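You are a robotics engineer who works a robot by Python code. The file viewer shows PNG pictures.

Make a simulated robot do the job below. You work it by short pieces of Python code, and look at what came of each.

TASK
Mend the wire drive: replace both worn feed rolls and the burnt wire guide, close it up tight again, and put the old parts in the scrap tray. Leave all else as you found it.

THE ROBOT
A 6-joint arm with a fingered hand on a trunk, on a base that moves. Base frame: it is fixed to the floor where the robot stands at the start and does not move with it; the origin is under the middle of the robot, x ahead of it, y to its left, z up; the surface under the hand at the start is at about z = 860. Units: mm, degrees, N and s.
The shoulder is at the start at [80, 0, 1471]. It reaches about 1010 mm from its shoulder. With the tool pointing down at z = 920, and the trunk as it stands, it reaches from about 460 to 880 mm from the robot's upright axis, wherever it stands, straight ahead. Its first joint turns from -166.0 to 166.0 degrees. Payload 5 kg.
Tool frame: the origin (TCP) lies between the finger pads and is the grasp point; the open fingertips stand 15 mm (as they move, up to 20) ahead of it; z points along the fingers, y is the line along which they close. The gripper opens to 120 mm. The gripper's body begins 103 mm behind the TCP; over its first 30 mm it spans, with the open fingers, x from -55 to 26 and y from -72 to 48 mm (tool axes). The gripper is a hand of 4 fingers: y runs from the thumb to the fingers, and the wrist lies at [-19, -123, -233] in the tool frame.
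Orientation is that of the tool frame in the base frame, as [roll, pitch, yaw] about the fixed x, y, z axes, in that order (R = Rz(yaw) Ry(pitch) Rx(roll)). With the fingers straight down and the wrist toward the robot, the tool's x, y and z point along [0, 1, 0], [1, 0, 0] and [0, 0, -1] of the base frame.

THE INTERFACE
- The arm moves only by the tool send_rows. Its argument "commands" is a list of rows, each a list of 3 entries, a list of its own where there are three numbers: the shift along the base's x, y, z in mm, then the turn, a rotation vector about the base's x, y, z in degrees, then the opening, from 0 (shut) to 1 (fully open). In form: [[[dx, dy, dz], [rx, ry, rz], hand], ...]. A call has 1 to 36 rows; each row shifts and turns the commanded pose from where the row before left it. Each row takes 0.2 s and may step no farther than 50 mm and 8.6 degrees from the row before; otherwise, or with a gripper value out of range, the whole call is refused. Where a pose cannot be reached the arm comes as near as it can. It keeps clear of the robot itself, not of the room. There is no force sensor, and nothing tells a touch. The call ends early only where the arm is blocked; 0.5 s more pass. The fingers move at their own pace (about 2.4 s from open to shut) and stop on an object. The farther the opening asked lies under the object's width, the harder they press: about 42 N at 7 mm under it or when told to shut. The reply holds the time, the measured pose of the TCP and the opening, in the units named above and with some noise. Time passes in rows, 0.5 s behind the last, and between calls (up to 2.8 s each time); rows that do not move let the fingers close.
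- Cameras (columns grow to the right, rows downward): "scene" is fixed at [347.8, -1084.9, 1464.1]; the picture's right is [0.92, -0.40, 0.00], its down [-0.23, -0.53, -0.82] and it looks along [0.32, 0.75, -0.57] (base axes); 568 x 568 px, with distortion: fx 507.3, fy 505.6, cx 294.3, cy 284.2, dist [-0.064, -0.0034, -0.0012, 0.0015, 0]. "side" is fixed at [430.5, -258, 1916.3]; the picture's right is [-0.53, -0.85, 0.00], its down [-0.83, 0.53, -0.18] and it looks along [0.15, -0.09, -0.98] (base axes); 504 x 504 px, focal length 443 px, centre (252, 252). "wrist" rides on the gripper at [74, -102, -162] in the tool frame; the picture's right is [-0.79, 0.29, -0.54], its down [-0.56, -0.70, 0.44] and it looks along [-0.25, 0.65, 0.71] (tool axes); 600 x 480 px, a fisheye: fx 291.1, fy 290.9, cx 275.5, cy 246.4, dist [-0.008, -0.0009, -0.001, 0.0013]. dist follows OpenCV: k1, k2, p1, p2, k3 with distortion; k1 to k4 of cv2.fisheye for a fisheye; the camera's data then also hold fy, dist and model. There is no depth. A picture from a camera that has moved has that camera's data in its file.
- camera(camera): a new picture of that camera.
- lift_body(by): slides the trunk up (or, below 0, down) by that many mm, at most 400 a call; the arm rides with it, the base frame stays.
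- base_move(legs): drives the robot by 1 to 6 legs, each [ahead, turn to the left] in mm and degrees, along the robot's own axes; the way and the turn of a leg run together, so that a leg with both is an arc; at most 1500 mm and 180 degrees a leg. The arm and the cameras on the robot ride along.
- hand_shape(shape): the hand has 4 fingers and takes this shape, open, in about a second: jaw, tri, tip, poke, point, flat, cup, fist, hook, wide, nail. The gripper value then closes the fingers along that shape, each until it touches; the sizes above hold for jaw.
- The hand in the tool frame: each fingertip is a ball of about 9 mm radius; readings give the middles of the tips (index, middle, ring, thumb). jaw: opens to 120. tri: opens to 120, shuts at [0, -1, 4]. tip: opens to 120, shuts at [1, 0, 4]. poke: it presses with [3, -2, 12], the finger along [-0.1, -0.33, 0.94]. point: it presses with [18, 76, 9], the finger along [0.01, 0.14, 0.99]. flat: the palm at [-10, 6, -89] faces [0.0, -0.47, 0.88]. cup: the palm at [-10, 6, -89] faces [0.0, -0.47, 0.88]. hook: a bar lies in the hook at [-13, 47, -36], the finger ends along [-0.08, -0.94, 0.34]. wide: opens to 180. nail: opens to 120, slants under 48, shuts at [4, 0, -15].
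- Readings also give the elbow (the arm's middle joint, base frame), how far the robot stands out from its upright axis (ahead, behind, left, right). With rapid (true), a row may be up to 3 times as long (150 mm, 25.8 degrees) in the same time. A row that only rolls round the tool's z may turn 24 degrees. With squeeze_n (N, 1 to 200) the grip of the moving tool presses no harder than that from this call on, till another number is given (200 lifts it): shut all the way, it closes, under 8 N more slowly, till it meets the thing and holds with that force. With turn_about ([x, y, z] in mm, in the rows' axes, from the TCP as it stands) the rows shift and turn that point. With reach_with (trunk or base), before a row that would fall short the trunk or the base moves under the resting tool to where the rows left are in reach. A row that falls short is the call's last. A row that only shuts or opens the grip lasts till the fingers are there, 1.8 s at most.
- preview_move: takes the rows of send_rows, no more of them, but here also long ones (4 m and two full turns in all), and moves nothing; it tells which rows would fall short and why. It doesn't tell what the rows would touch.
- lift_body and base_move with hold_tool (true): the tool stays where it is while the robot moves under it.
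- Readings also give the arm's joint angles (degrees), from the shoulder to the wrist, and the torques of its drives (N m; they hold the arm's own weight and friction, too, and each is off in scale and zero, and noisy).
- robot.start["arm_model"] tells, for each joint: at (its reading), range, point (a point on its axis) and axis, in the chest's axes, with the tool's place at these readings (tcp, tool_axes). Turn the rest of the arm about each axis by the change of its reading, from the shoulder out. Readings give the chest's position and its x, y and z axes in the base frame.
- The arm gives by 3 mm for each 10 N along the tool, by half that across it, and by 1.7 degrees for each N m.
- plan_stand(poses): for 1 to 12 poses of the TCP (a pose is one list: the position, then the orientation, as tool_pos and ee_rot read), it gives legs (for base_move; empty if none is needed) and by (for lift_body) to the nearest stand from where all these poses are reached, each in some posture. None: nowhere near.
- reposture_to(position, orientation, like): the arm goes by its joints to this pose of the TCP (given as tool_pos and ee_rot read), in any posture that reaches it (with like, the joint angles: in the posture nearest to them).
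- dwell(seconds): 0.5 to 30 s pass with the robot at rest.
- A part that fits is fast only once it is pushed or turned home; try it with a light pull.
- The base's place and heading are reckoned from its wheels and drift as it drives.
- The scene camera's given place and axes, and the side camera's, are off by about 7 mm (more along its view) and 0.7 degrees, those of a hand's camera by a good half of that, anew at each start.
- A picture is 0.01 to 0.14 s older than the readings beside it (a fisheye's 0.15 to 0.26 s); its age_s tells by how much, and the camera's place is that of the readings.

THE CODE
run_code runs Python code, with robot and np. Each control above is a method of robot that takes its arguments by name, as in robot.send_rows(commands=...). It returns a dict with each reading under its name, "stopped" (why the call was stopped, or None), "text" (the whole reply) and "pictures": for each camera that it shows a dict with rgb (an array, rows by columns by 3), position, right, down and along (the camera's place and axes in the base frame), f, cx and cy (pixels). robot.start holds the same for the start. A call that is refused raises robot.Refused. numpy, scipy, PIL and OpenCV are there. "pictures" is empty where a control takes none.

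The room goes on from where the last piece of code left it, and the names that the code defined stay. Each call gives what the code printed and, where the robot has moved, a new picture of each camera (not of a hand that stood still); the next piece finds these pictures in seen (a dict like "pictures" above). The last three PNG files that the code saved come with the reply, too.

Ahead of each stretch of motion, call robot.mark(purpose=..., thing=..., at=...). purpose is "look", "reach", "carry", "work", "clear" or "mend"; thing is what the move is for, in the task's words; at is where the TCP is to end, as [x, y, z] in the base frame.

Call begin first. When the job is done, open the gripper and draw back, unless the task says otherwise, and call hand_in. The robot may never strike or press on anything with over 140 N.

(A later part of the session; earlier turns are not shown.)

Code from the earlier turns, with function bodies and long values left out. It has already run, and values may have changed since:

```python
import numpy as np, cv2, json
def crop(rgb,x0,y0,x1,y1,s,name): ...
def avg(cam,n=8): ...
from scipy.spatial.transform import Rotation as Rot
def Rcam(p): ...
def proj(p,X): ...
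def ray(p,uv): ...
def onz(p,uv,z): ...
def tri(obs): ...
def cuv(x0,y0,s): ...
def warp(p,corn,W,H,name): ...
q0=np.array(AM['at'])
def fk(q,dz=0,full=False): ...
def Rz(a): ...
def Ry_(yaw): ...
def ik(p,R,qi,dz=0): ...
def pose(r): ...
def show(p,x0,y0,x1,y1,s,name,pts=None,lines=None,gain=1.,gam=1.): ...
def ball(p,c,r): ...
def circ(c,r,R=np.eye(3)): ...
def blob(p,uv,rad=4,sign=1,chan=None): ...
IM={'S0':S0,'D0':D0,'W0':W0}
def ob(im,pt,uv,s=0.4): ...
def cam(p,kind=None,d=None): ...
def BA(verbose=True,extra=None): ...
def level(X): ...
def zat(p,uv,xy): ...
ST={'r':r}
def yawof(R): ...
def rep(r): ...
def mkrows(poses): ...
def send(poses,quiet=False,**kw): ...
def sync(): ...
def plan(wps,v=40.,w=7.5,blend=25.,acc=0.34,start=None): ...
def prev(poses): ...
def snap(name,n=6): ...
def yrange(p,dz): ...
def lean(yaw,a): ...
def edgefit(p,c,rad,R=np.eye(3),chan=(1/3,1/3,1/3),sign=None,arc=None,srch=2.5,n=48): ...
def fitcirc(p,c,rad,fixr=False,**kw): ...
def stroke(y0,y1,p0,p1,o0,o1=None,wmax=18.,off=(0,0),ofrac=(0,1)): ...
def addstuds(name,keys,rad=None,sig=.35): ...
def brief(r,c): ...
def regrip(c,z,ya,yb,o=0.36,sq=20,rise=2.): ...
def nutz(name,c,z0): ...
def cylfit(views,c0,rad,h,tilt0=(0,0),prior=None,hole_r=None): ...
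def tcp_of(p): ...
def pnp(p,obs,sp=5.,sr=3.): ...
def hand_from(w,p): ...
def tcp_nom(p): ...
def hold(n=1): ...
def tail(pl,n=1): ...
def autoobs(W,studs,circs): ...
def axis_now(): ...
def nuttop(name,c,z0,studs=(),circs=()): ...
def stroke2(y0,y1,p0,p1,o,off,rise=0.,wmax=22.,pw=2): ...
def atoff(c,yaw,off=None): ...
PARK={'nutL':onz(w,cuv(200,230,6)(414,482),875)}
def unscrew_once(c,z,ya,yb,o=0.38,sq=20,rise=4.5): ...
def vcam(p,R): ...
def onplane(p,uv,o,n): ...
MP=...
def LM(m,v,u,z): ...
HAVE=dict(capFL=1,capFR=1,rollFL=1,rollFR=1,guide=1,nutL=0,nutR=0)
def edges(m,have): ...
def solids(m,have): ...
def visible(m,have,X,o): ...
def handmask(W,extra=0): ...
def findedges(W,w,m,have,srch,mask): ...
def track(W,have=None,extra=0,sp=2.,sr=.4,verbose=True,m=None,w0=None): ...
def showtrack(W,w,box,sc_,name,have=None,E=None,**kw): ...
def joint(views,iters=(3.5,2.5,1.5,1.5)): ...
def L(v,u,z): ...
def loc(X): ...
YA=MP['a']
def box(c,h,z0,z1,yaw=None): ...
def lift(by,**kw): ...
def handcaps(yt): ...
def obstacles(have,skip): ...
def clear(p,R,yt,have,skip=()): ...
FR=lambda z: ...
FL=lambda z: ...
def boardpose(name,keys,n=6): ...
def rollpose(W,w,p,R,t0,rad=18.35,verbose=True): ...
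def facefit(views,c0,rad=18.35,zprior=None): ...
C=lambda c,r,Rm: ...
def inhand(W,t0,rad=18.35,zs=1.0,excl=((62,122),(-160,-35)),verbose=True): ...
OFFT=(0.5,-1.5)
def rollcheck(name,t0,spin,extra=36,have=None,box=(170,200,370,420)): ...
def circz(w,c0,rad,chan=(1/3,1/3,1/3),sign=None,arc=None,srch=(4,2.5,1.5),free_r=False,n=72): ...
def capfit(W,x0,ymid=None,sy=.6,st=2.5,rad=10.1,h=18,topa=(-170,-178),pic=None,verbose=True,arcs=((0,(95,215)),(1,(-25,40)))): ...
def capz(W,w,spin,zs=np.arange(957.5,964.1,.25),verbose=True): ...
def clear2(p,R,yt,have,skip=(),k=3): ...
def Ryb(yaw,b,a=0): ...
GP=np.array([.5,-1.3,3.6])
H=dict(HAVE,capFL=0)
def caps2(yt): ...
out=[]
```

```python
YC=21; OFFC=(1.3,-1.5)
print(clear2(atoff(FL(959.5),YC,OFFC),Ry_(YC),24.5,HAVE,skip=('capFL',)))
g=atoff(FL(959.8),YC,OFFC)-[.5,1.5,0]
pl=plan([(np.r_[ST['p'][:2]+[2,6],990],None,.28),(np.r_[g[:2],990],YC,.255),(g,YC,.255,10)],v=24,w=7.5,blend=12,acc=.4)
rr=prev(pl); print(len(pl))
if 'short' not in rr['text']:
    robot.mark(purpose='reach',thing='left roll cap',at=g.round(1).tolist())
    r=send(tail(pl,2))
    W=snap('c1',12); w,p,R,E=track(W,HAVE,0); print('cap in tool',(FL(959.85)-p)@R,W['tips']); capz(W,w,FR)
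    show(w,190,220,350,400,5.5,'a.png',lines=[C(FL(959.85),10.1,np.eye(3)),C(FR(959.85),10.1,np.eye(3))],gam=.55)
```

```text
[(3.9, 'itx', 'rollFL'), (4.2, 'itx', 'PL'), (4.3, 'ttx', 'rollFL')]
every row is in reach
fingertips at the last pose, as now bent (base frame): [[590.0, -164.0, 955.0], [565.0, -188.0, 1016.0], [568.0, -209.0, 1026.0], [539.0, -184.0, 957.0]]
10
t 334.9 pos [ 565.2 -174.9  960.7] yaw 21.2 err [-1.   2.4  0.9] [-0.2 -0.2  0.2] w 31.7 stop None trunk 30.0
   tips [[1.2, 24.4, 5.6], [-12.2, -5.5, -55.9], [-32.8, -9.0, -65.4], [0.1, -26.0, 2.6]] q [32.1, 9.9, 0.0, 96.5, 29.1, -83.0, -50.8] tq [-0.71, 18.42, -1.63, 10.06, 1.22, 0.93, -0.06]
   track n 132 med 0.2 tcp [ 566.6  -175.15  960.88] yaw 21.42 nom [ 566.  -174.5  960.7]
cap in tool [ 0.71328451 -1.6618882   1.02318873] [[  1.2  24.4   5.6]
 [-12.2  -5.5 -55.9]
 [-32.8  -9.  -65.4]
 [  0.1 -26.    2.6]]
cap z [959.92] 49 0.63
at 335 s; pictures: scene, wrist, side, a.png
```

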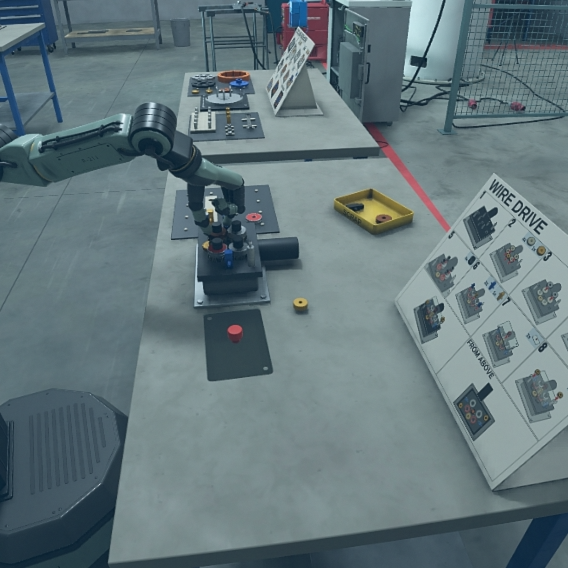

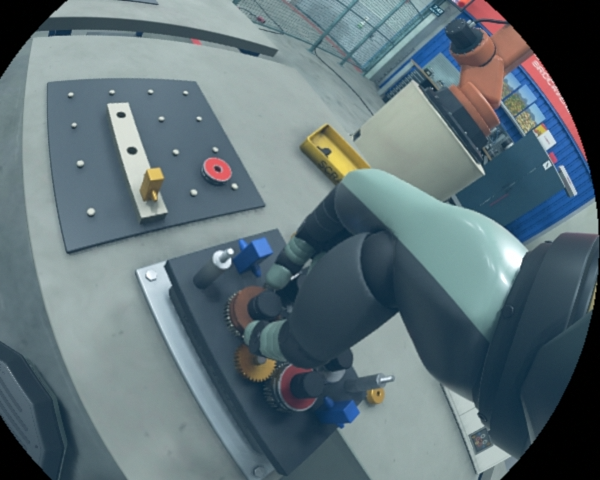

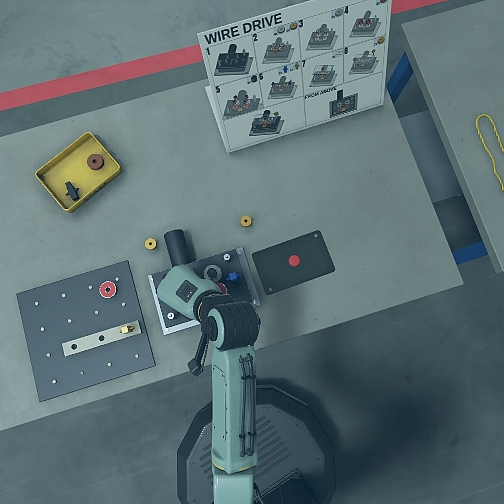

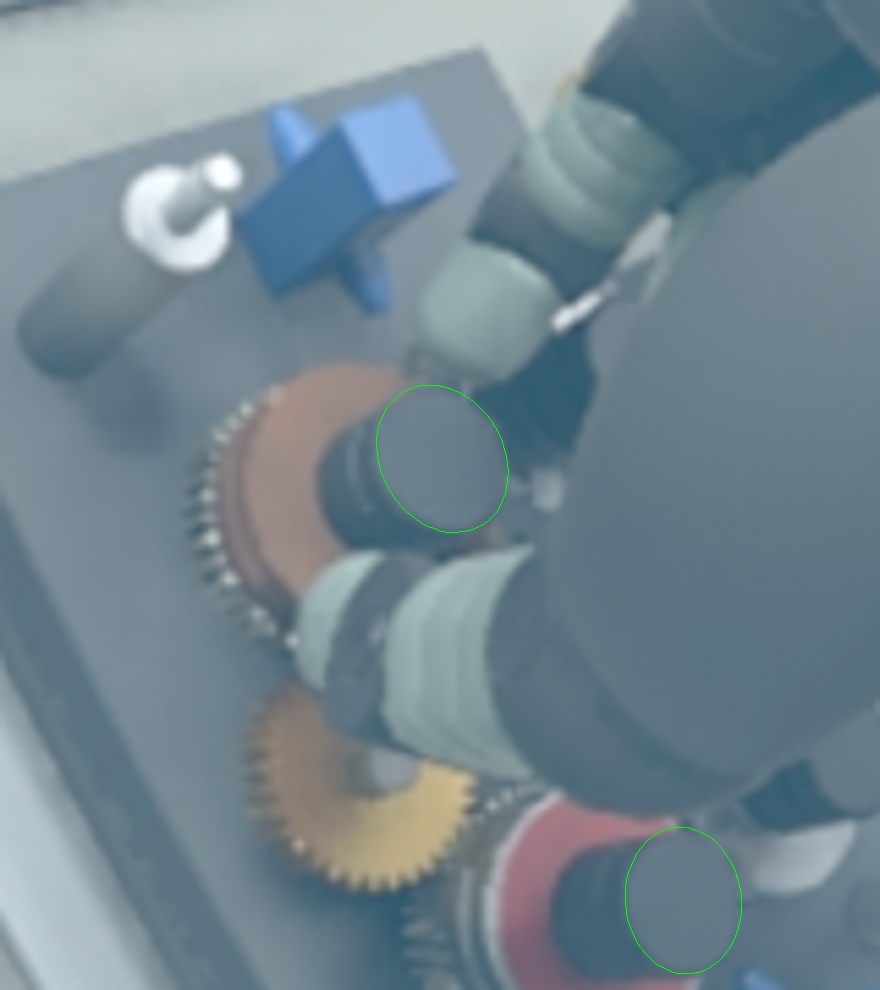

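```python
t1=ST['p']+ST['R']@np.array([-.4,-.2,1.8])
r=send([(t1,ST['R'],.255),(t1,ST['R'],0.),(t1,ST['R'],0.)],squeeze_n=16)
robot.mark(purpose='work',thing='left roll cap',at=(t1+[0,0,22]).round(1).tolist())
r=send(tail(plan([(t1+[0,0,7],None,0.)],v=2.5,acc=.9),1))
W=snap('c2',12); w,p,R,E=track(W,dict(HAVE,capFL=0),22); print('tcp-cmd',p-ST['p'])
x,b=capfit(W,[0.7,-1.5,0.5],pic='a.png'); print('top z (bias-corrected)',(p+R@(x[:3]-[-.28,.17,1.5]))[2])
```

```text
t 336.8 pos [ 565.2 -176.2  960.3] yaw 20.9 err [-0.9  1.5  2.3] [-0.  -0.4 -0.1] w 15.3 stop None trunk 30.0
   tips [[4.3, 14.2, 5.1], [-12.1, -3.7, -65.6], [-33.3, -8.1, -73.4], [-0.5, -19.8, 2.9]] q [32.3, 9.9, 0.0, 96.3, 29.2, -82.6, -51.0] tq [-0.9, 16.17, -1.3, 9.9, 1.45, 0.01, -0.04]
t 337.9 pos [ 564.  -174.5  965.8] yaw 21.1 err [-2.1  3.2  0.8] [-0.2 -0.4  0.1] w 14.1 stop None trunk 30.0
   tips [[4.3, 14.2, 5.1], [-11.3, -2.4, -69.2], [-32.4, -4.7, -77.8], [-0.5, -18.0, 3.4]] q [32.3, 10.0, 0.0, 97.1, 29.1, -83.6, -50.6] tq [-0.55, 17.53, -1.4, 9.87, 1.11, 0.29, -0.13]
   track n 135 med 0.22 tcp [ 566.51 -176.04  962.6 ] yaw 21.3 nom [ 564.9 -175.1  965.3]
tcp-cmd [ 0.3882879   1.66564867 -2.40480932]
   cap top [  4.66  -4.91 -10.89   6.47   1.22] bottom [ 5.05 -6.94  6.99] [16, 38] med 0.13 ymid -1.9
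top z (bias-corrected) 974.9656059655227
at 338 s; pictures: scene, wrist, side, a.png
```

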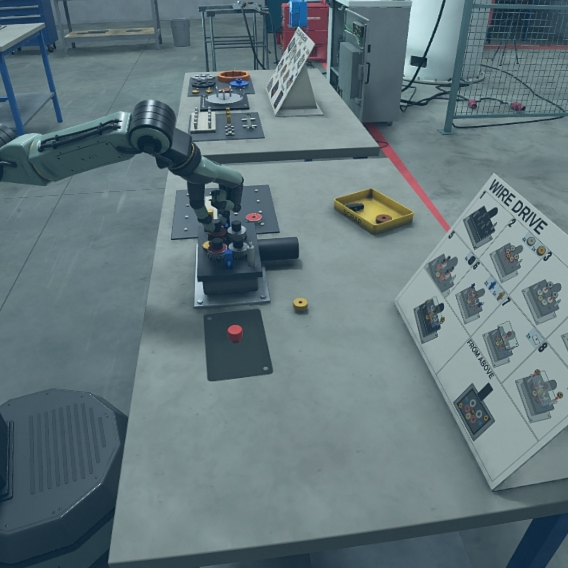

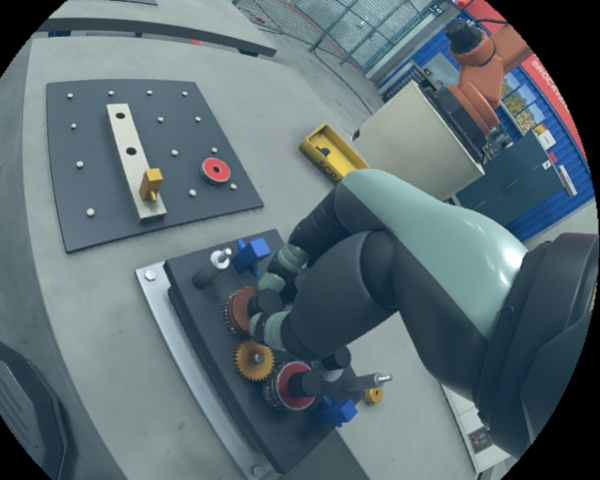

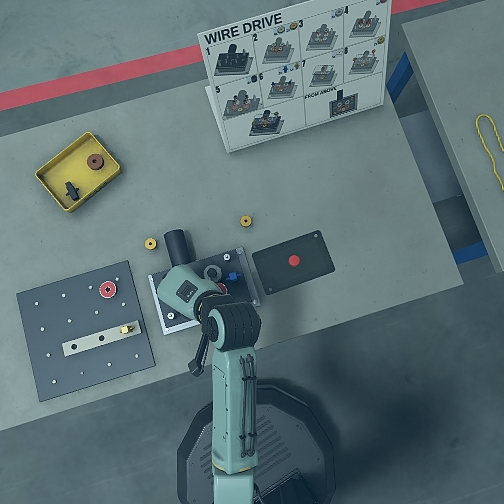

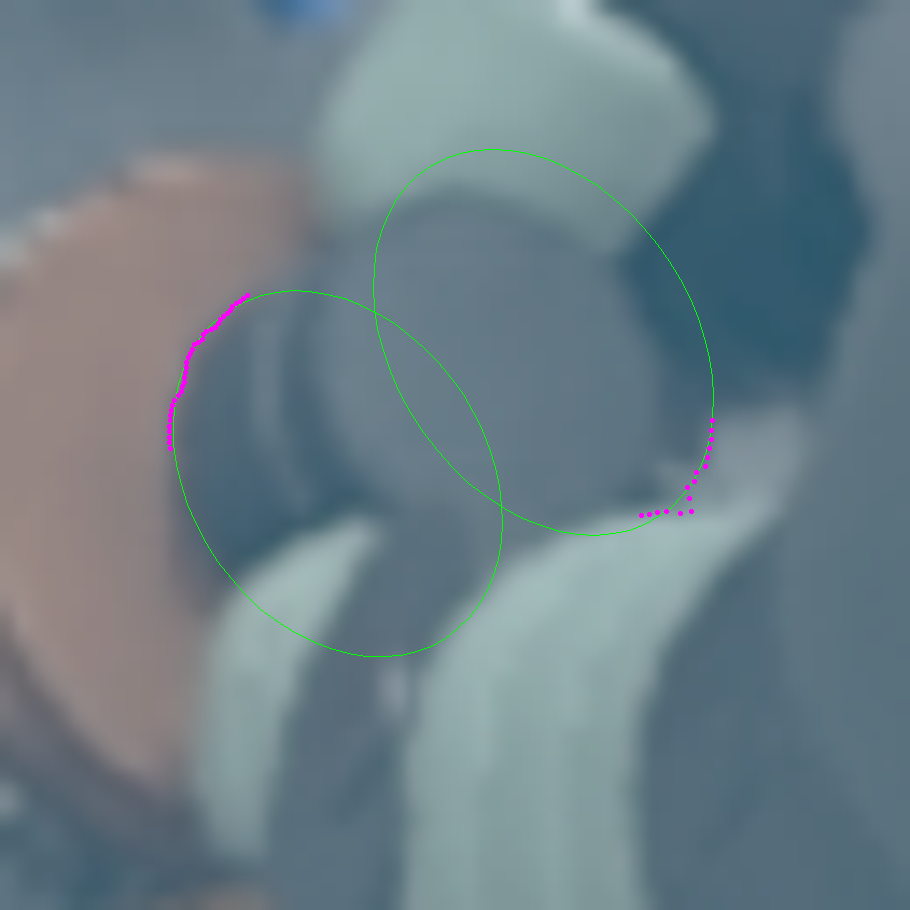

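```python
r=send(tail(plan([(ST['p']+[0,0,17],None,0.)],v=4,acc=.6),2),squeeze_n=9)
W=snap('c3',12); w,p,R,E=track(W,dict(HAVE,capFL=0),22); print('tcp-cmd',p-ST['p'])
show(w,215,250,320,360,9,'a.png',lines=[C(p+R@np.array([1.3,-1.5,0]),10.1,R),C(FL(952.7),4,np.eye(3))],gam=.55)
```

```text
t 339.6 pos [ 565.2 -175.2  982.5] yaw 21.2 err [-0.9  2.5  0.5] [-0.2 -0.3  0.2] w 14.1 stop None trunk 30.0
   tips [[2.1, 14.9, 5.8], [-11.3, -2.4, -69.2], [-32.4, -4.7, -77.8], [1.5, -18.8, 3.3]] q [32.2, 10.5, 0.0, 99.5, 29.0, -86.1, -49.2] tq [0.07, 18.93, -1.13, 10.2, 1.3, 0.85, -0.12]
   track n 165 med 0.21 tcp [ 566.07 -175.85  982.71] yaw 21.41 nom [ 565.9 -176.2  982.1]
tcp-cmd [-0.04531095  1.85739262  0.71378241]
at 340 s; pictures: scene, wrist, side, a.png
```

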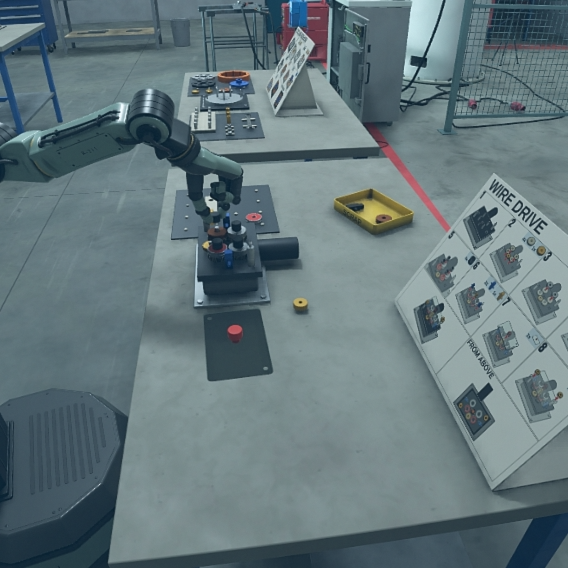

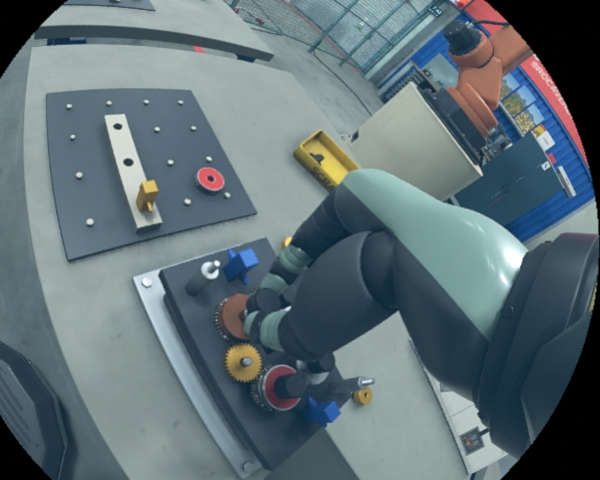

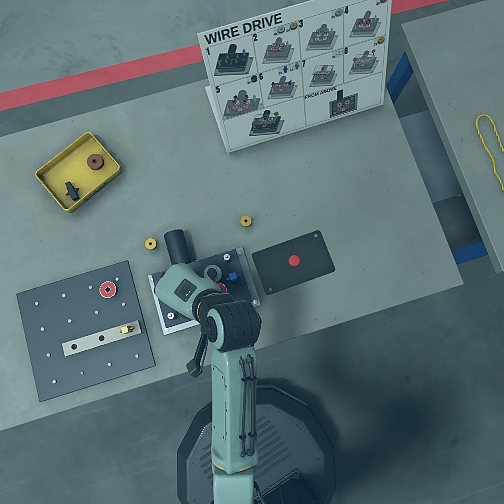

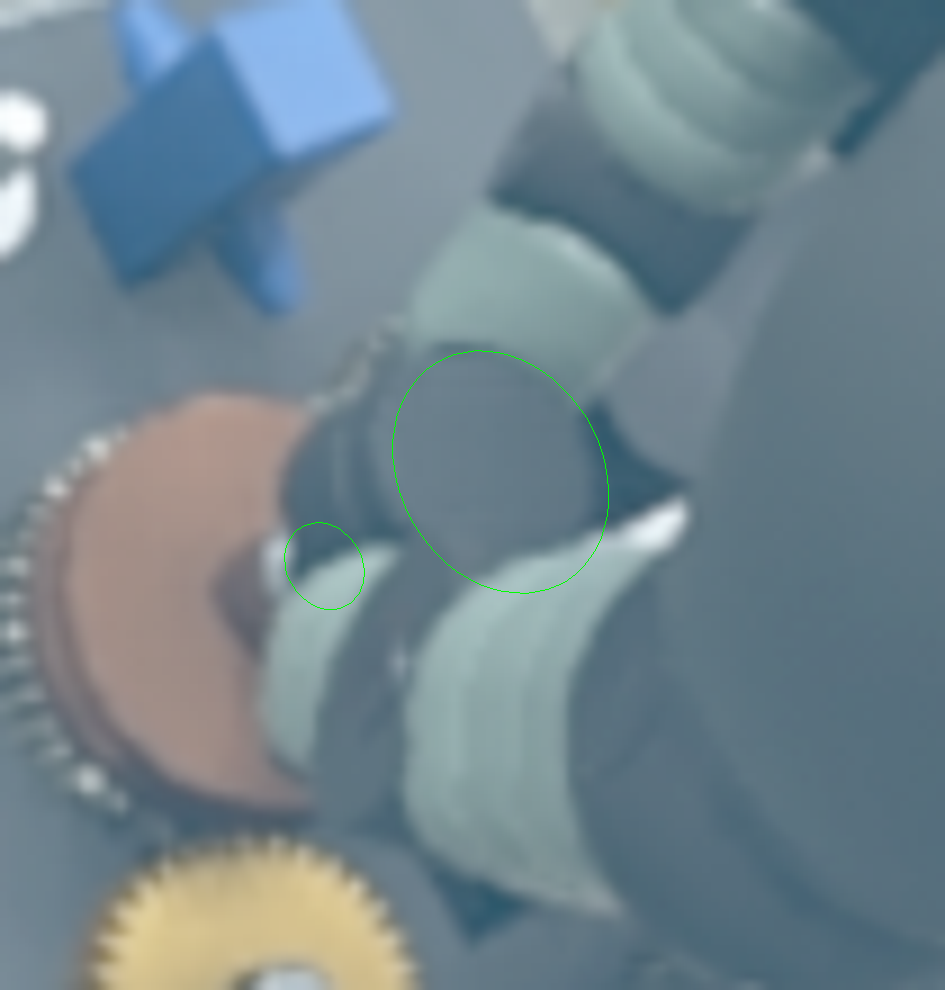

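```python
HAVE['capFL']=0
g=np.array([708.,-296.,877.9])
pl=plan([(ST['p']+[8,-6,24],None,0.),(np.r_[g[:2]+[-8,6],1005],-12,0.),(g+[0,0,14],-15,0.,26),(g,-15,0.,5)],v=34,w=7,blend=28)
rr=prev(pl); print(len(pl))
if 'short' not in rr['text']:
    robot.mark(purpose='carry',thing='left roll cap',at=g.round(1).tolist())
    r=send(tail(pl,2),squeeze_n=8)
    W=snap('c4',12); w,p,R,E=track(W,HAVE,22); print('tcp-cmd',p-ST['p'])
    capfit(W,[1.5,-1.5,1.5],pic='a.png')
```

```text
every row is in reach
fingertips at the last pose, as now bent (base frame): [[722.0, -296.0, 873.0], [701.0, -304.0, 947.0], [694.0, -324.0, 956.0], [689.0, -287.0, 875.0]]
16
t 343.3 pos [ 705.3 -295.3  878.6] yaw -14.6 err [-2.7  0.7  0.7] [-0.1 -0.1  0.4] w 14.7 stop None trunk 30.0
   tips [[1.6, 14.2, 4.9], [-11.3, -2.4, -69.2], [-32.4, -4.7, -77.8], [0.1, -20.5, 2.4]] q [29.3, 31.3, 0.0, 49.9, 12.2, -45.7, -20.4] tq [0.1, 27.33, -1.5, 11.33, 0.47, 1.27, -0.04]
   track n 56 med 0.23 tcp [ 707.51 -295.25  879.1 ] yaw -15.01 nom [ 705.9 -295.1  878.4]
tcp-cmd [-0.49416599  0.74647198  1.19760576]
   cap top [ 2.38 -2.87  0.18 -9.01 -3.93] bottom [ 1.15 -0.05 17.91] [37, 40] med 0.11 ymid -3.15
at 343 s; pictures: scene, wrist, side, a.png
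```

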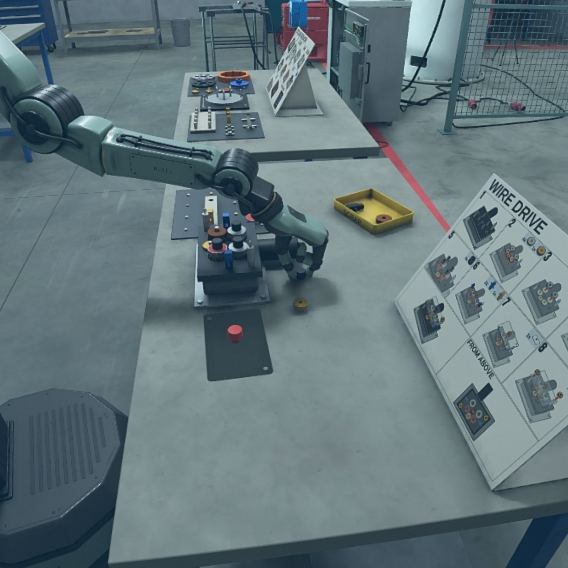

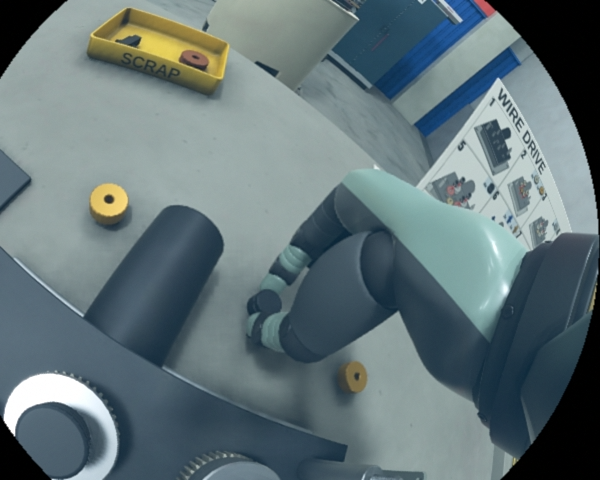

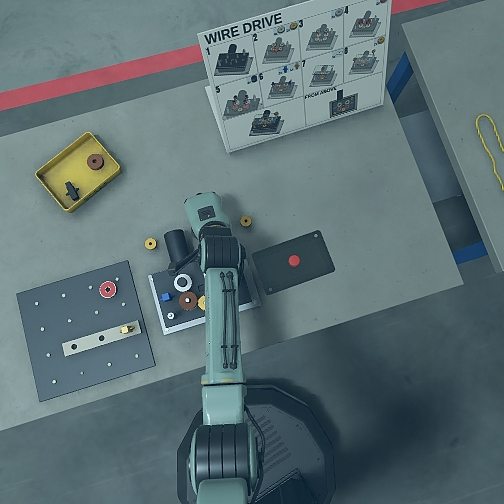

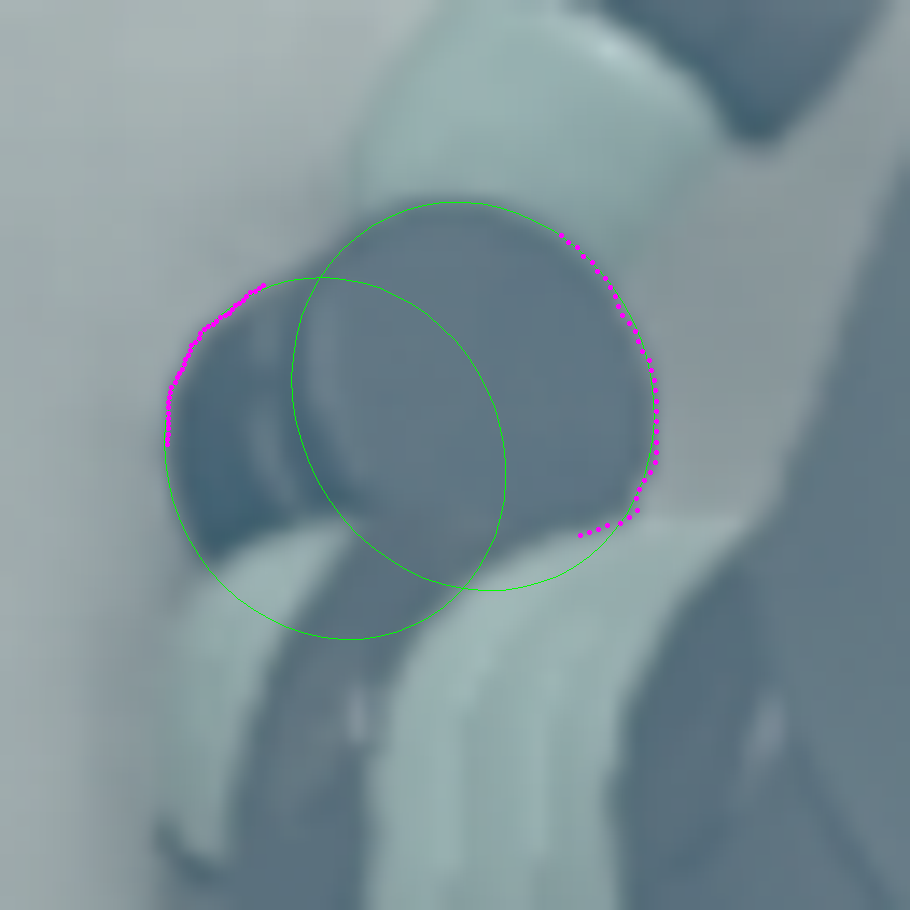

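```python
t1=ST['p']+[0,0,-1.0]
robot.mark(purpose='clear',thing='left roll cap',at=(t1+[0,0,25]).round(1).tolist())
r=send([(t1,ST['R'],0.),(t1,ST['R'],.29),(t1+[0,0,3],ST['R'],.29),(t1+[0,0,9],ST['R'],.29)],quiet=True)
RL=Ryb(-64,15); gL=FL(941.9-3.7)-RL@GP
g=gL+[0,0,42]-[.5,1.3,0]
pl=plan([(ST['p']+[0,0,35],None,.3,22),(np.r_[ST['p'][:2]+[-15,12],1012],-25,.34),(np.r_[g[:2]+[3,-3],1012],RL,.37),(g,RL,.37,14)],v=34,w=7,blend=26)
rr=prev(pl); print(len(pl),g)
if 'short' not in rr['text']:
    robot.mark(purpose='reach',thing='worn feed roll',at=gL.round(1).tolist())
    r=send(tail(pl,2))
    W=snap('d1',12); w,p,R,E=track(W,HAVE,0); print('tcp-cmd',p-ST['p'],'grip pt',(p+R@GP)-FL(0),W['tips'])
    showtrack(W,w,(150,170,400,440),3.8,'a.png',E=E)
```

```text
every row is in reach
fingertips at the last pose, as now bent (base frame): [[577.0, -199.0, 979.0], [538.0, -182.0, 1035.0], [515.0, -190.0, 1039.0], [551.0, -150.0, 981.0]]
15 [ 563.59479885 -178.17747679  983.54792345]
t 349.1 pos [ 564.6 -177.3  983.8] yaw -63.7 err [1.  0.9 0.3] [-0.1  0.   0.3] w 43.6 stop None trunk 30.0
   tips [[0.0, 30.2, 5.3], [-11.2, -3.7, -55.6], [-32.7, -8.4, -65.8], [0.2, -32.2, 3.4]] q [15.6, 0.3, 0.0, 110.2, -18.9, -75.5, 52.0] tq [-0.09, 14.39, -1.27, 10.82, -0.63, 1.43, -0.04]
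   track n 135 med 0.22 tcp [ 564.81 -178.24  984.22] yaw -63.61 nom [ 565.8 -178.1  985.7]
tcp-cmd [ 1.21236911 -0.05937294  0.67574546] grip pt [ 6.91312569e-01 -1.36252445e+00  9.80869722e+02] [[  0.   30.2   5.3]
 [-11.2  -3.7 -55.6]
 [-32.7  -8.4 -65.8]
 [  0.2 -32.2   3.4]]
at 349 s; pictures: scene, wrist, side, a.png
```

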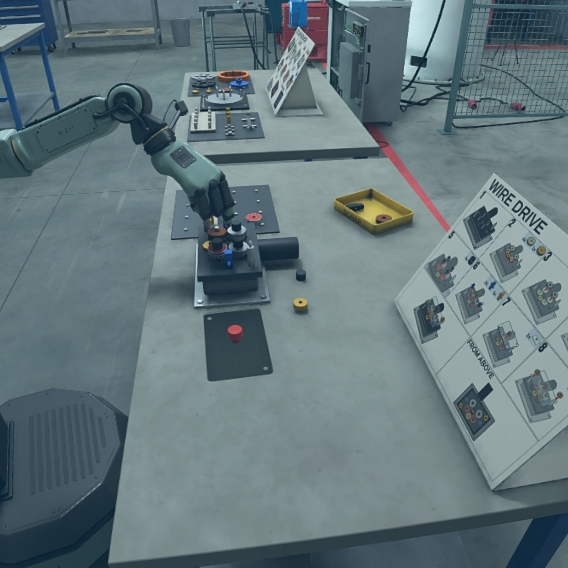

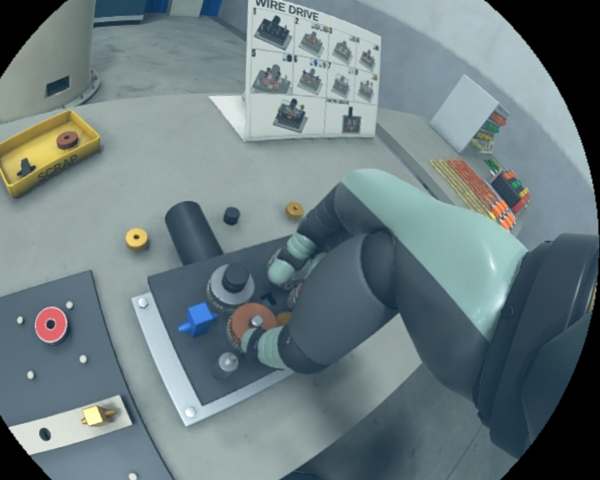

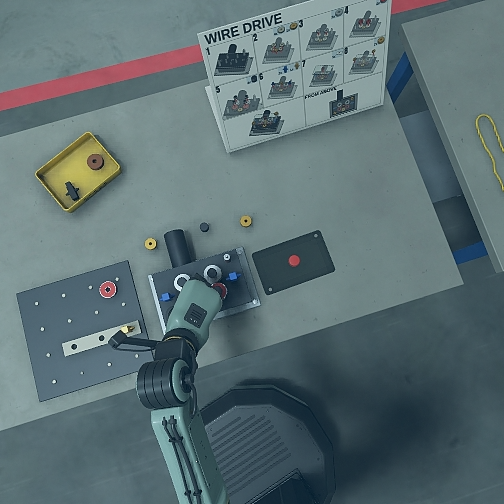

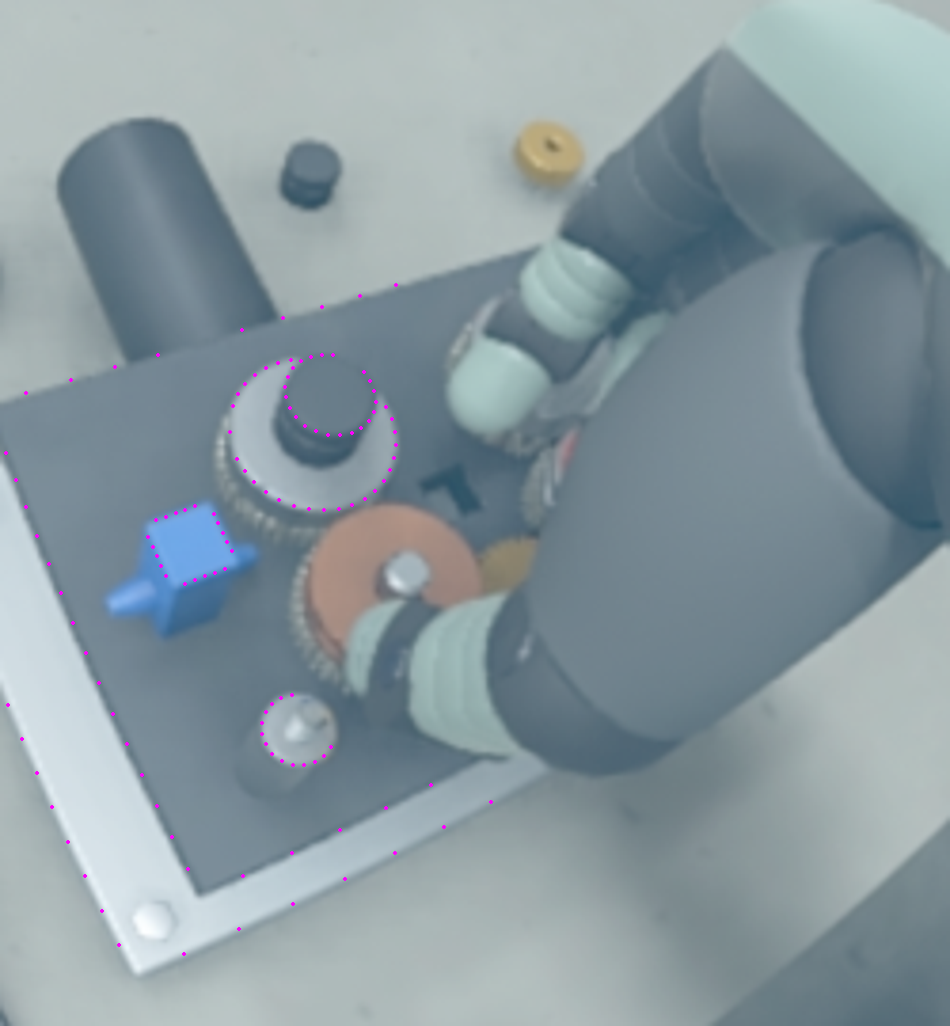

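```python
gp=p+R@GP; d=FL(938.3)-gp
t1=ST['p']+[d[0],d[1],-6]; t2=ST['p']+d
r=send(tail(plan([(t1,None,.37,6),(t2,None,.37,9)],v=9,acc=.5,blend=2),2))
W=snap('d2',12); w,p,R,E=track(W,HAVE,0); print('tcp-cmd',p-ST['p'],'grip pt',(p+R@GP)-FL(0),W['tips'])
print(clear2(p,R,31,HAVE,skip=('rollFL','gFL')))
show(w,190,220,350,400,5.5,'a.png',lines=[C(FL(941.9),19.7,np.eye(3))],pts=np.array([p+R@W['tips'][0],p+R@W['tips'][3]]),gam=.55)
```

```text
t 351.0 pos [ 562.  -173.8  942.6] yaw -63.6 err [-0.9  3.   1.6] [-0.2  0.1  0.4] w 42.7 stop None trunk 30.0
   tips [[0.0, 30.2, 5.3], [-11.2, -3.7, -55.6], [-32.7, -8.4, -65.8], [0.6, -31.3, 3.8]] q [15.5, -1.1, 0.0, 104.7, -19.6, -69.0, 54.4] tq [-0.54, 14.13, -1.2, 11.35, -0.32, 1.59, -0.16]
   track n 93 med 0.2 tcp [ 562.41 -176.15  943.07] yaw -63.69 nom [ 562.6 -176.7  942.5]
tcp-cmd [-0.49549602  0.66541607  2.09116723] grip pt [-1.70470387e+00  7.15980242e-01  9.39711389e+02] [[  0.   30.2   5.3]
 [-11.2  -3.7 -55.6]
 [-32.7  -8.4 -65.8]
 [  0.6 -31.3   3.8]]
[(1.6, 'tt', 'postL'), (1.6, 'ttx', 'postL'), (2.2, 'tm', 'postL')]
at 351 s; pictures: scene, wrist, side, a.png
```

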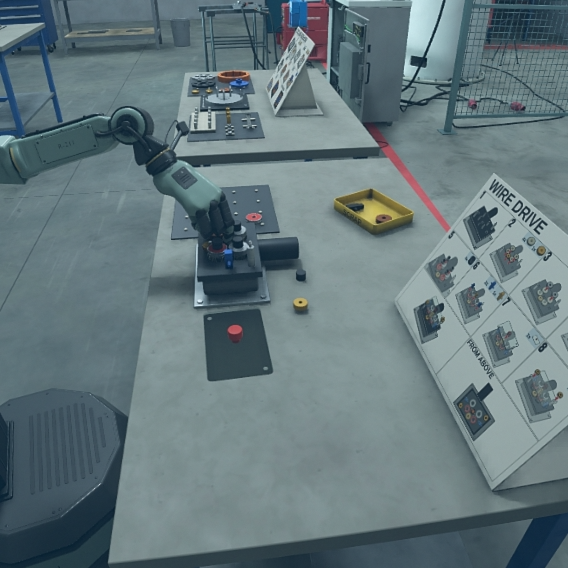

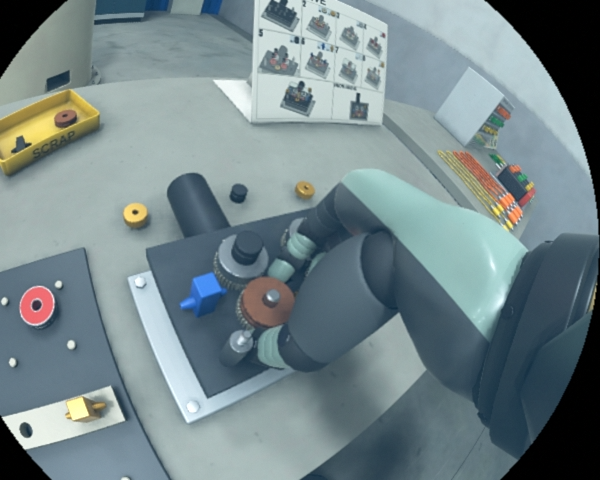

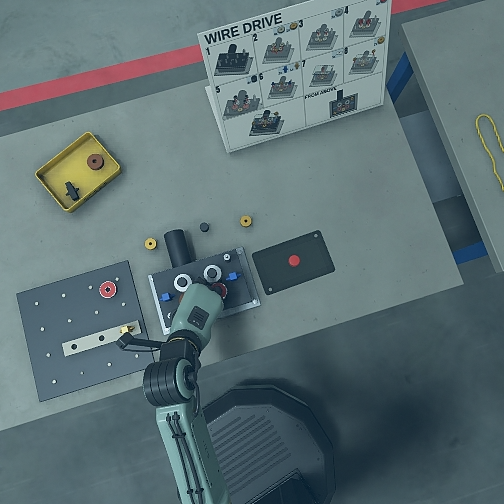

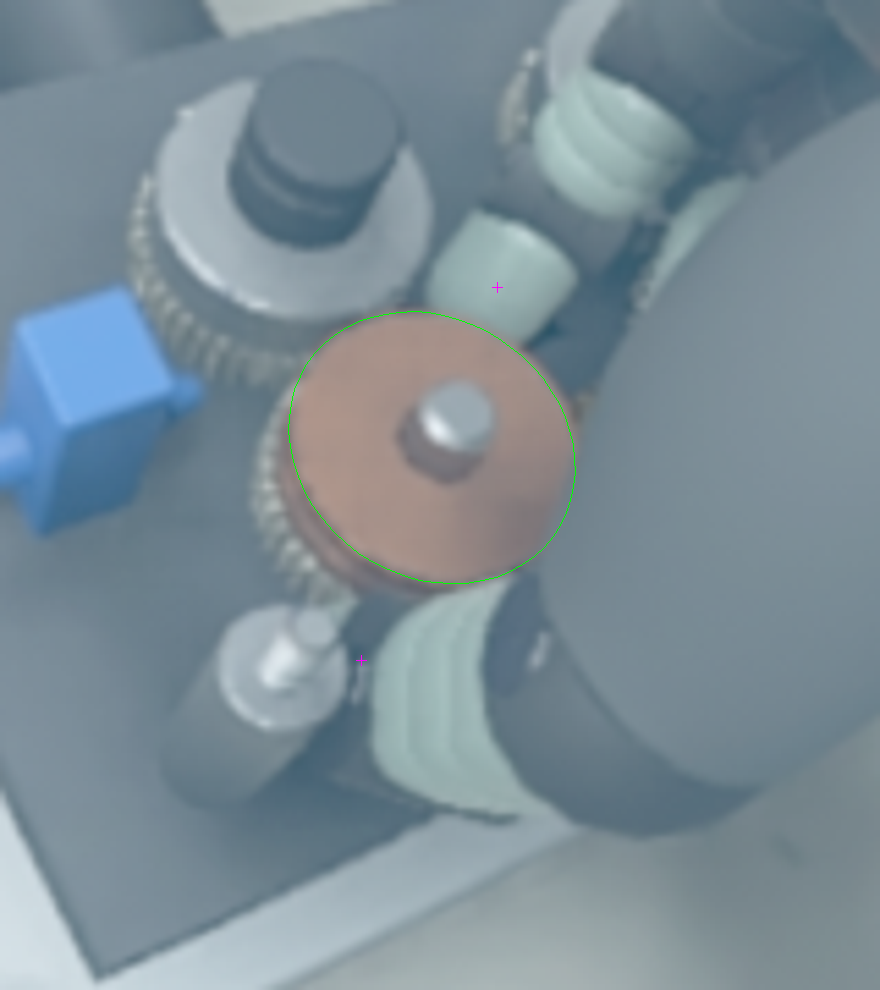

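```python
t1=ST['p']+[1.4,-.6,-1.8]
r=send([(t1,ST['R'],.37),(t1,ST['R'],.37),(t1,ST['R'],0.),(t1,ST['R'],0.)],squeeze_n=18)
W=snap('d3',12); w,p,R,E=track(W,HAVE,0); print('tcp-cmd',p-ST['p'],'tips',(p+R@W['tips'][0])-FL(941.9),(p+R@W['tips'][3])-FL(941.9))
show(w,190,220,350,400,5.5,'a.png',lines=[C(FL(941.9),19.7,np.eye(3))],pts=np.array([p+R@W['tips'][0],p+R@W['tips'][3]]),gam=.55)
for l in IM['W31'],: print(l['tp'],yawof(l['tR']),l['tR'][:,2])
```

```text
t 353.0 pos [ 563.2 -175.   940.6] yaw -63.7 err [-1.1  2.4  1.4] [-0.2  0.1  0.3] w 34.0 stop None trunk 30.0
   tips [[0.1, 26.3, 5.3], [-11.0, -5.6, -65.5], [-32.7, -7.6, -75.0], [0.1, -27.8, 3.6]] q [15.4, -0.9, 0.0, 104.0, -19.7, -68.6, 54.7] tq [0.38, 13.0, -1.37, 10.77, -0.85, 1.14, -0.09]
   track n 85 med 0.17 tcp [ 564.59 -176.06  940.18] yaw -63.67 nom [ 565.5 -176.6  940.4]
tcp-cmd [0.28798071 1.35378085 1.00536617] tips [ 12.76127578 -23.91392003  -6.75111086] [-11.62189702  24.38597861  -5.2409202 ]
[ 981.5 -148.4  888.7] -7.897872244241943 [ 0.3184396  -0.0497591  -0.94663628]
at 353 s; pictures: scene, wrist, side, a.png
```

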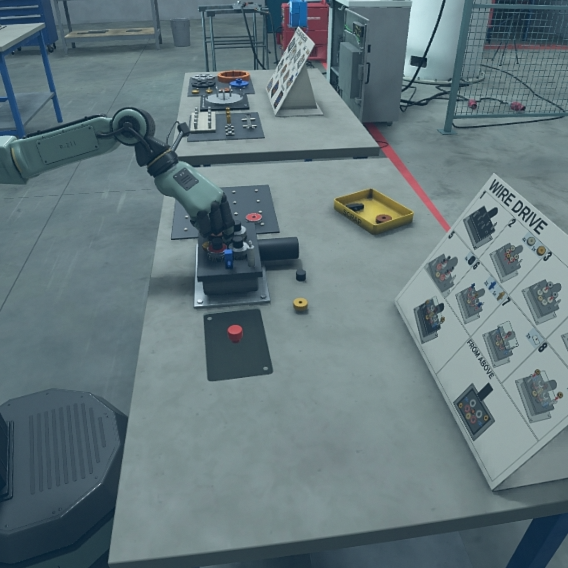

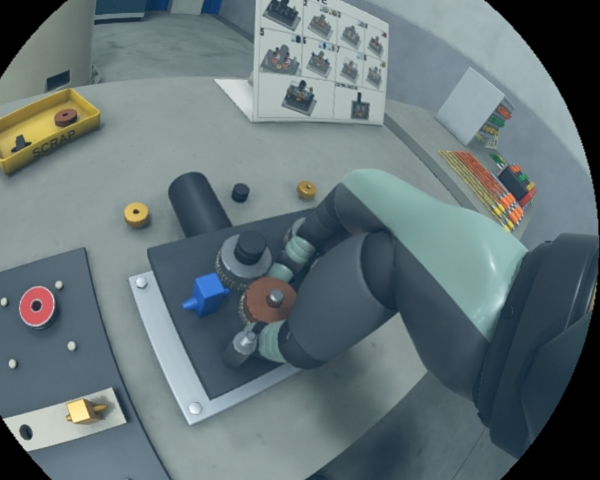

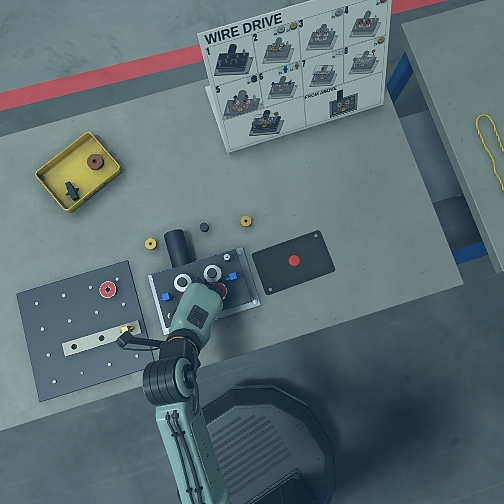

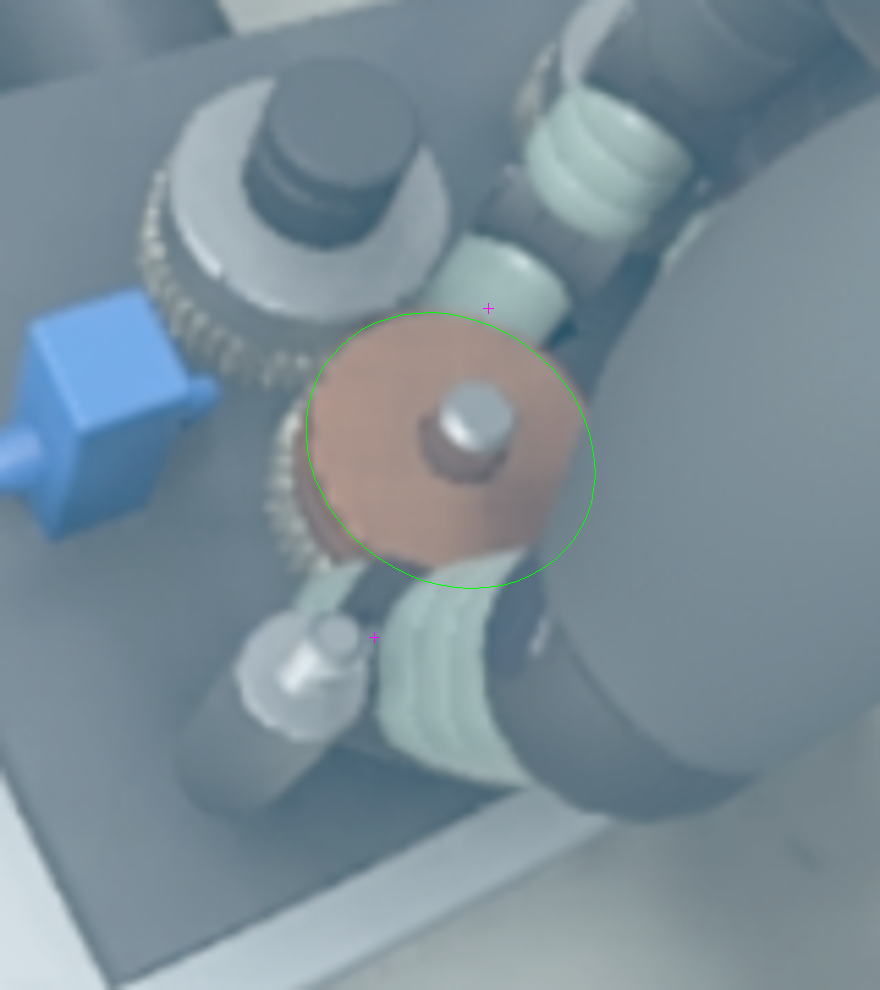

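```python
D,_=avg('side',6); d_=cam(D)
print(onz(d_,(95,162),874),onz(d_,(72,190),872),[onz(d_,uv,888).round(0) for uv in((35,175),(72,211),(124,165),(88,131))])
robot.mark(purpose='work',thing='worn feed roll',at=(ST['p']+[0,0,42]).round(1).tolist())
r=send(tail(plan([(ST['p']+[0,0,10],None,0.,4),(ST['p']+[0,0,40],None,0.,8)],v=8,acc=.5),1))
W=snap('d4',8); w,p,R,E=track(W,HAVE,38); print('tcp-cmd',p-ST['p'])
show(w,190,220,350,400,5.5,'a.png',gam=.55)
Rt=lean(-8,19)@Rot.from_euler('y',15,degrees=True).as_matrix(); tT=np.array([987.,-100.,889.])
pl=plan([(ST['p']+[8,2,45],None,0.,22),(np.array([760,-135,1130.]),Ryb(-30,15),0.),(tT+[0,0,295],Rt,0.)],v=42,w=7,blend=60)
rr=prev(pl); print(len(pl)); print(ik(tT,Rt,q0.copy(),60-295))
```

```text
[ 988.61864042 -150.59347106  874.        ] [956.22455947 -67.89888793 872.        ] [array([1030.,  -13.,  888.]), array([902., -46., 888.]), array([ 937., -208.,  888.]), array([1061., -176.,  888.])]
t 355.4 pos [ 563.1 -173.6  979.9] yaw -63.7 err [-1.2  3.8  0.7] [-0.2  0.1  0.3] w 33.5 stop None trunk 30.0
   tips [[0.9, 25.2, 4.6], [-11.6, -2.2, -70.7], [-34.1, -4.4, -78.5], [-0.1, -27.2, 2.5]] q [15.3, 0.0, 0.0, 109.7, -19.1, -74.9, 52.5] tq [0.7, 15.25, -1.74, 11.53, -0.53, 1.4, -0.17]
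   track n 120 med 0.26 tcp [ 564.47 -175.82  979.11] yaw -63.64 nom [ 564.5 -175.6  978.8]
tcp-cmd [ 0.17052991  1.59741429 -0.06780576]
every row is in reach
fingertips at the last pose, as now bent (base frame): [[1012.0, -99.0, 1188.0], [960.0, -123.0, 1245.0], [953.0, -146.0, 1246.0], [962.0, -94.0, 1173.0]]
16
(array([ 12.12983654,  66.07394297,   0.        ,  22.06442583,
        27.60971127, -34.92334109, -16.38340809]), np.float64(3.4255436256401767e-13))
at 355 s; pictures: scene, wrist, side, a.png
```

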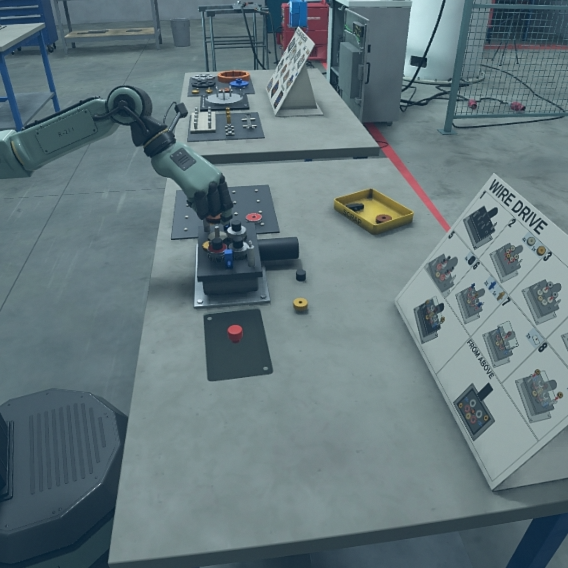

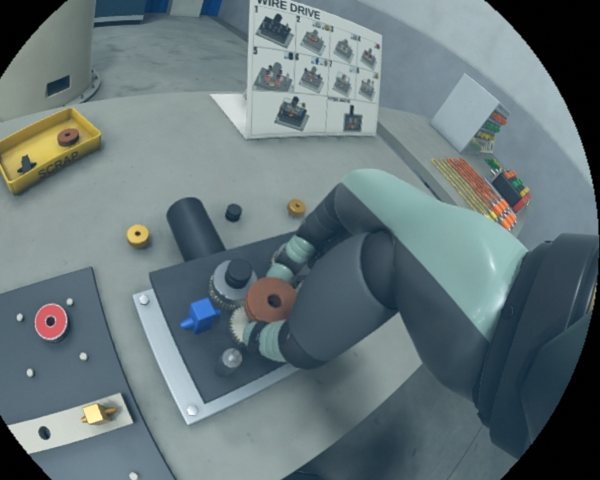

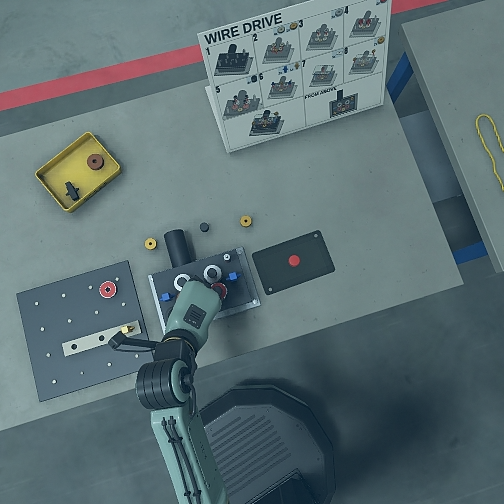

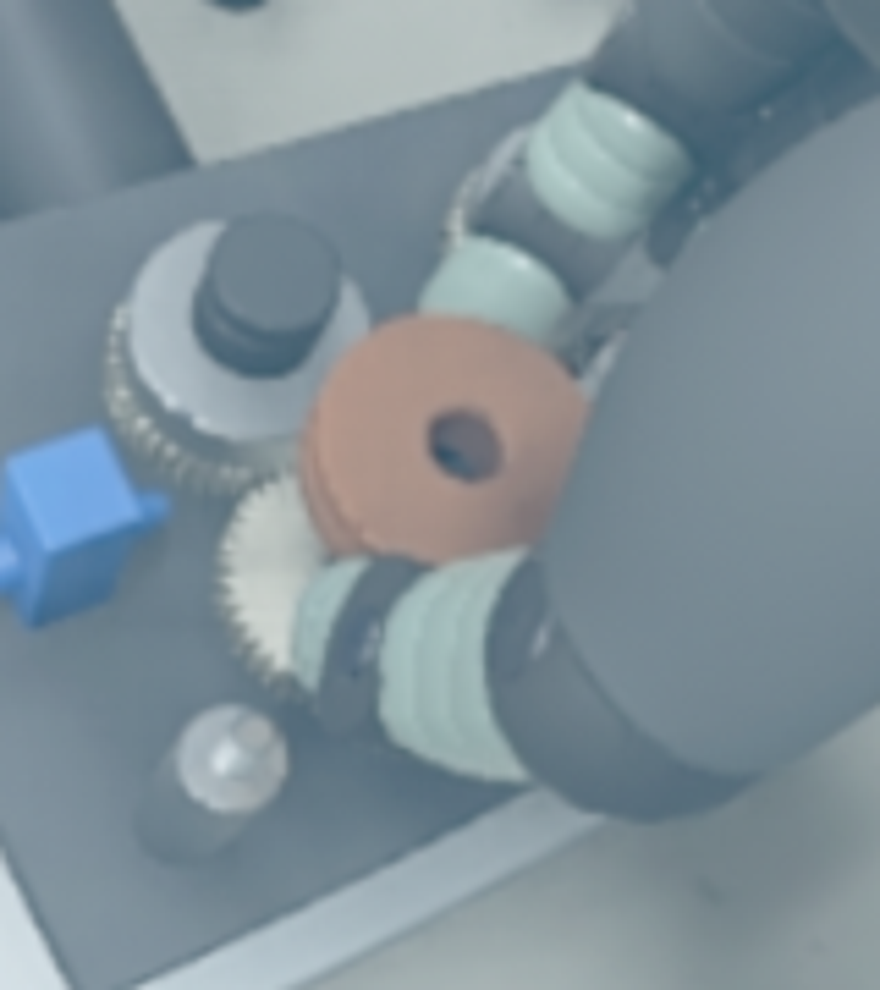

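```python
HAVE['rollFL']=0
tT=np.array([989.,-107.,891.])
pl=plan([(ST['p']+[8,2,45],None,0.,22),(np.array([760,-135,1130.]),Ryb(-30,15),0.),(tT+[0,0,295],Rt,0.)],v=42,w=7,blend=60)
rr=prev(pl)
if 'short' not in rr['text']:
    robot.mark(purpose='carry',thing='worn feed roll',at=tT.tolist())
    r=send(pl); lift(-295)
    W=snap('d5',6); w=cam(W); show(w,130,170,400,440,3.6,'a.png',gam=.7)
```

```text
every row is in reach
fingertips at the last pose, as now bent (base frame): [[1013.0, -106.0, 1190.0], [961.0, -130.0, 1247.0], [955.0, -153.0, 1248.0], [964.0, -100.0, 1175.0]]
t 358.9 pos [ 987.2 -103.3 1186.9] yaw -7.9 err [-1.8  3.7  0.9] [-0.2  0.1  0. ] w 32.7 stop None trunk 30.0
   tips [[0.9, 25.2, 4.6], [-11.6, -2.2, -70.7], [-34.1, -4.4, -78.5], [-0.1, -27.2, 2.5]] q [12.3, 66.0, 0.0, 23.5, 26.6, -36.2, -15.4] tq [-0.13, 37.8, -1.68, 12.22, 0.8, 1.84, -0.09]
t 363.2 pos [ 988.  -102.8  893.1] yaw -8.3 err [-1.   4.2  2.1] [-0.2 -0.1 -0.3] w 32.7 stop None trunk 325.0
   tips [[0.9, 25.2, 4.6], [-11.6, -2.2, -70.7], [-34.1, -4.4, -78.5], [-0.1, -27.2, 2.5]] q [12.3, 66.4, 0.0, 22.0, 27.2, -35.0, -16.1] tq [-0.28, 38.39, -1.62, 11.63, 0.93, 1.81, -0.15]
at 363 s; pictures: scene, wrist, side, a.png
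```

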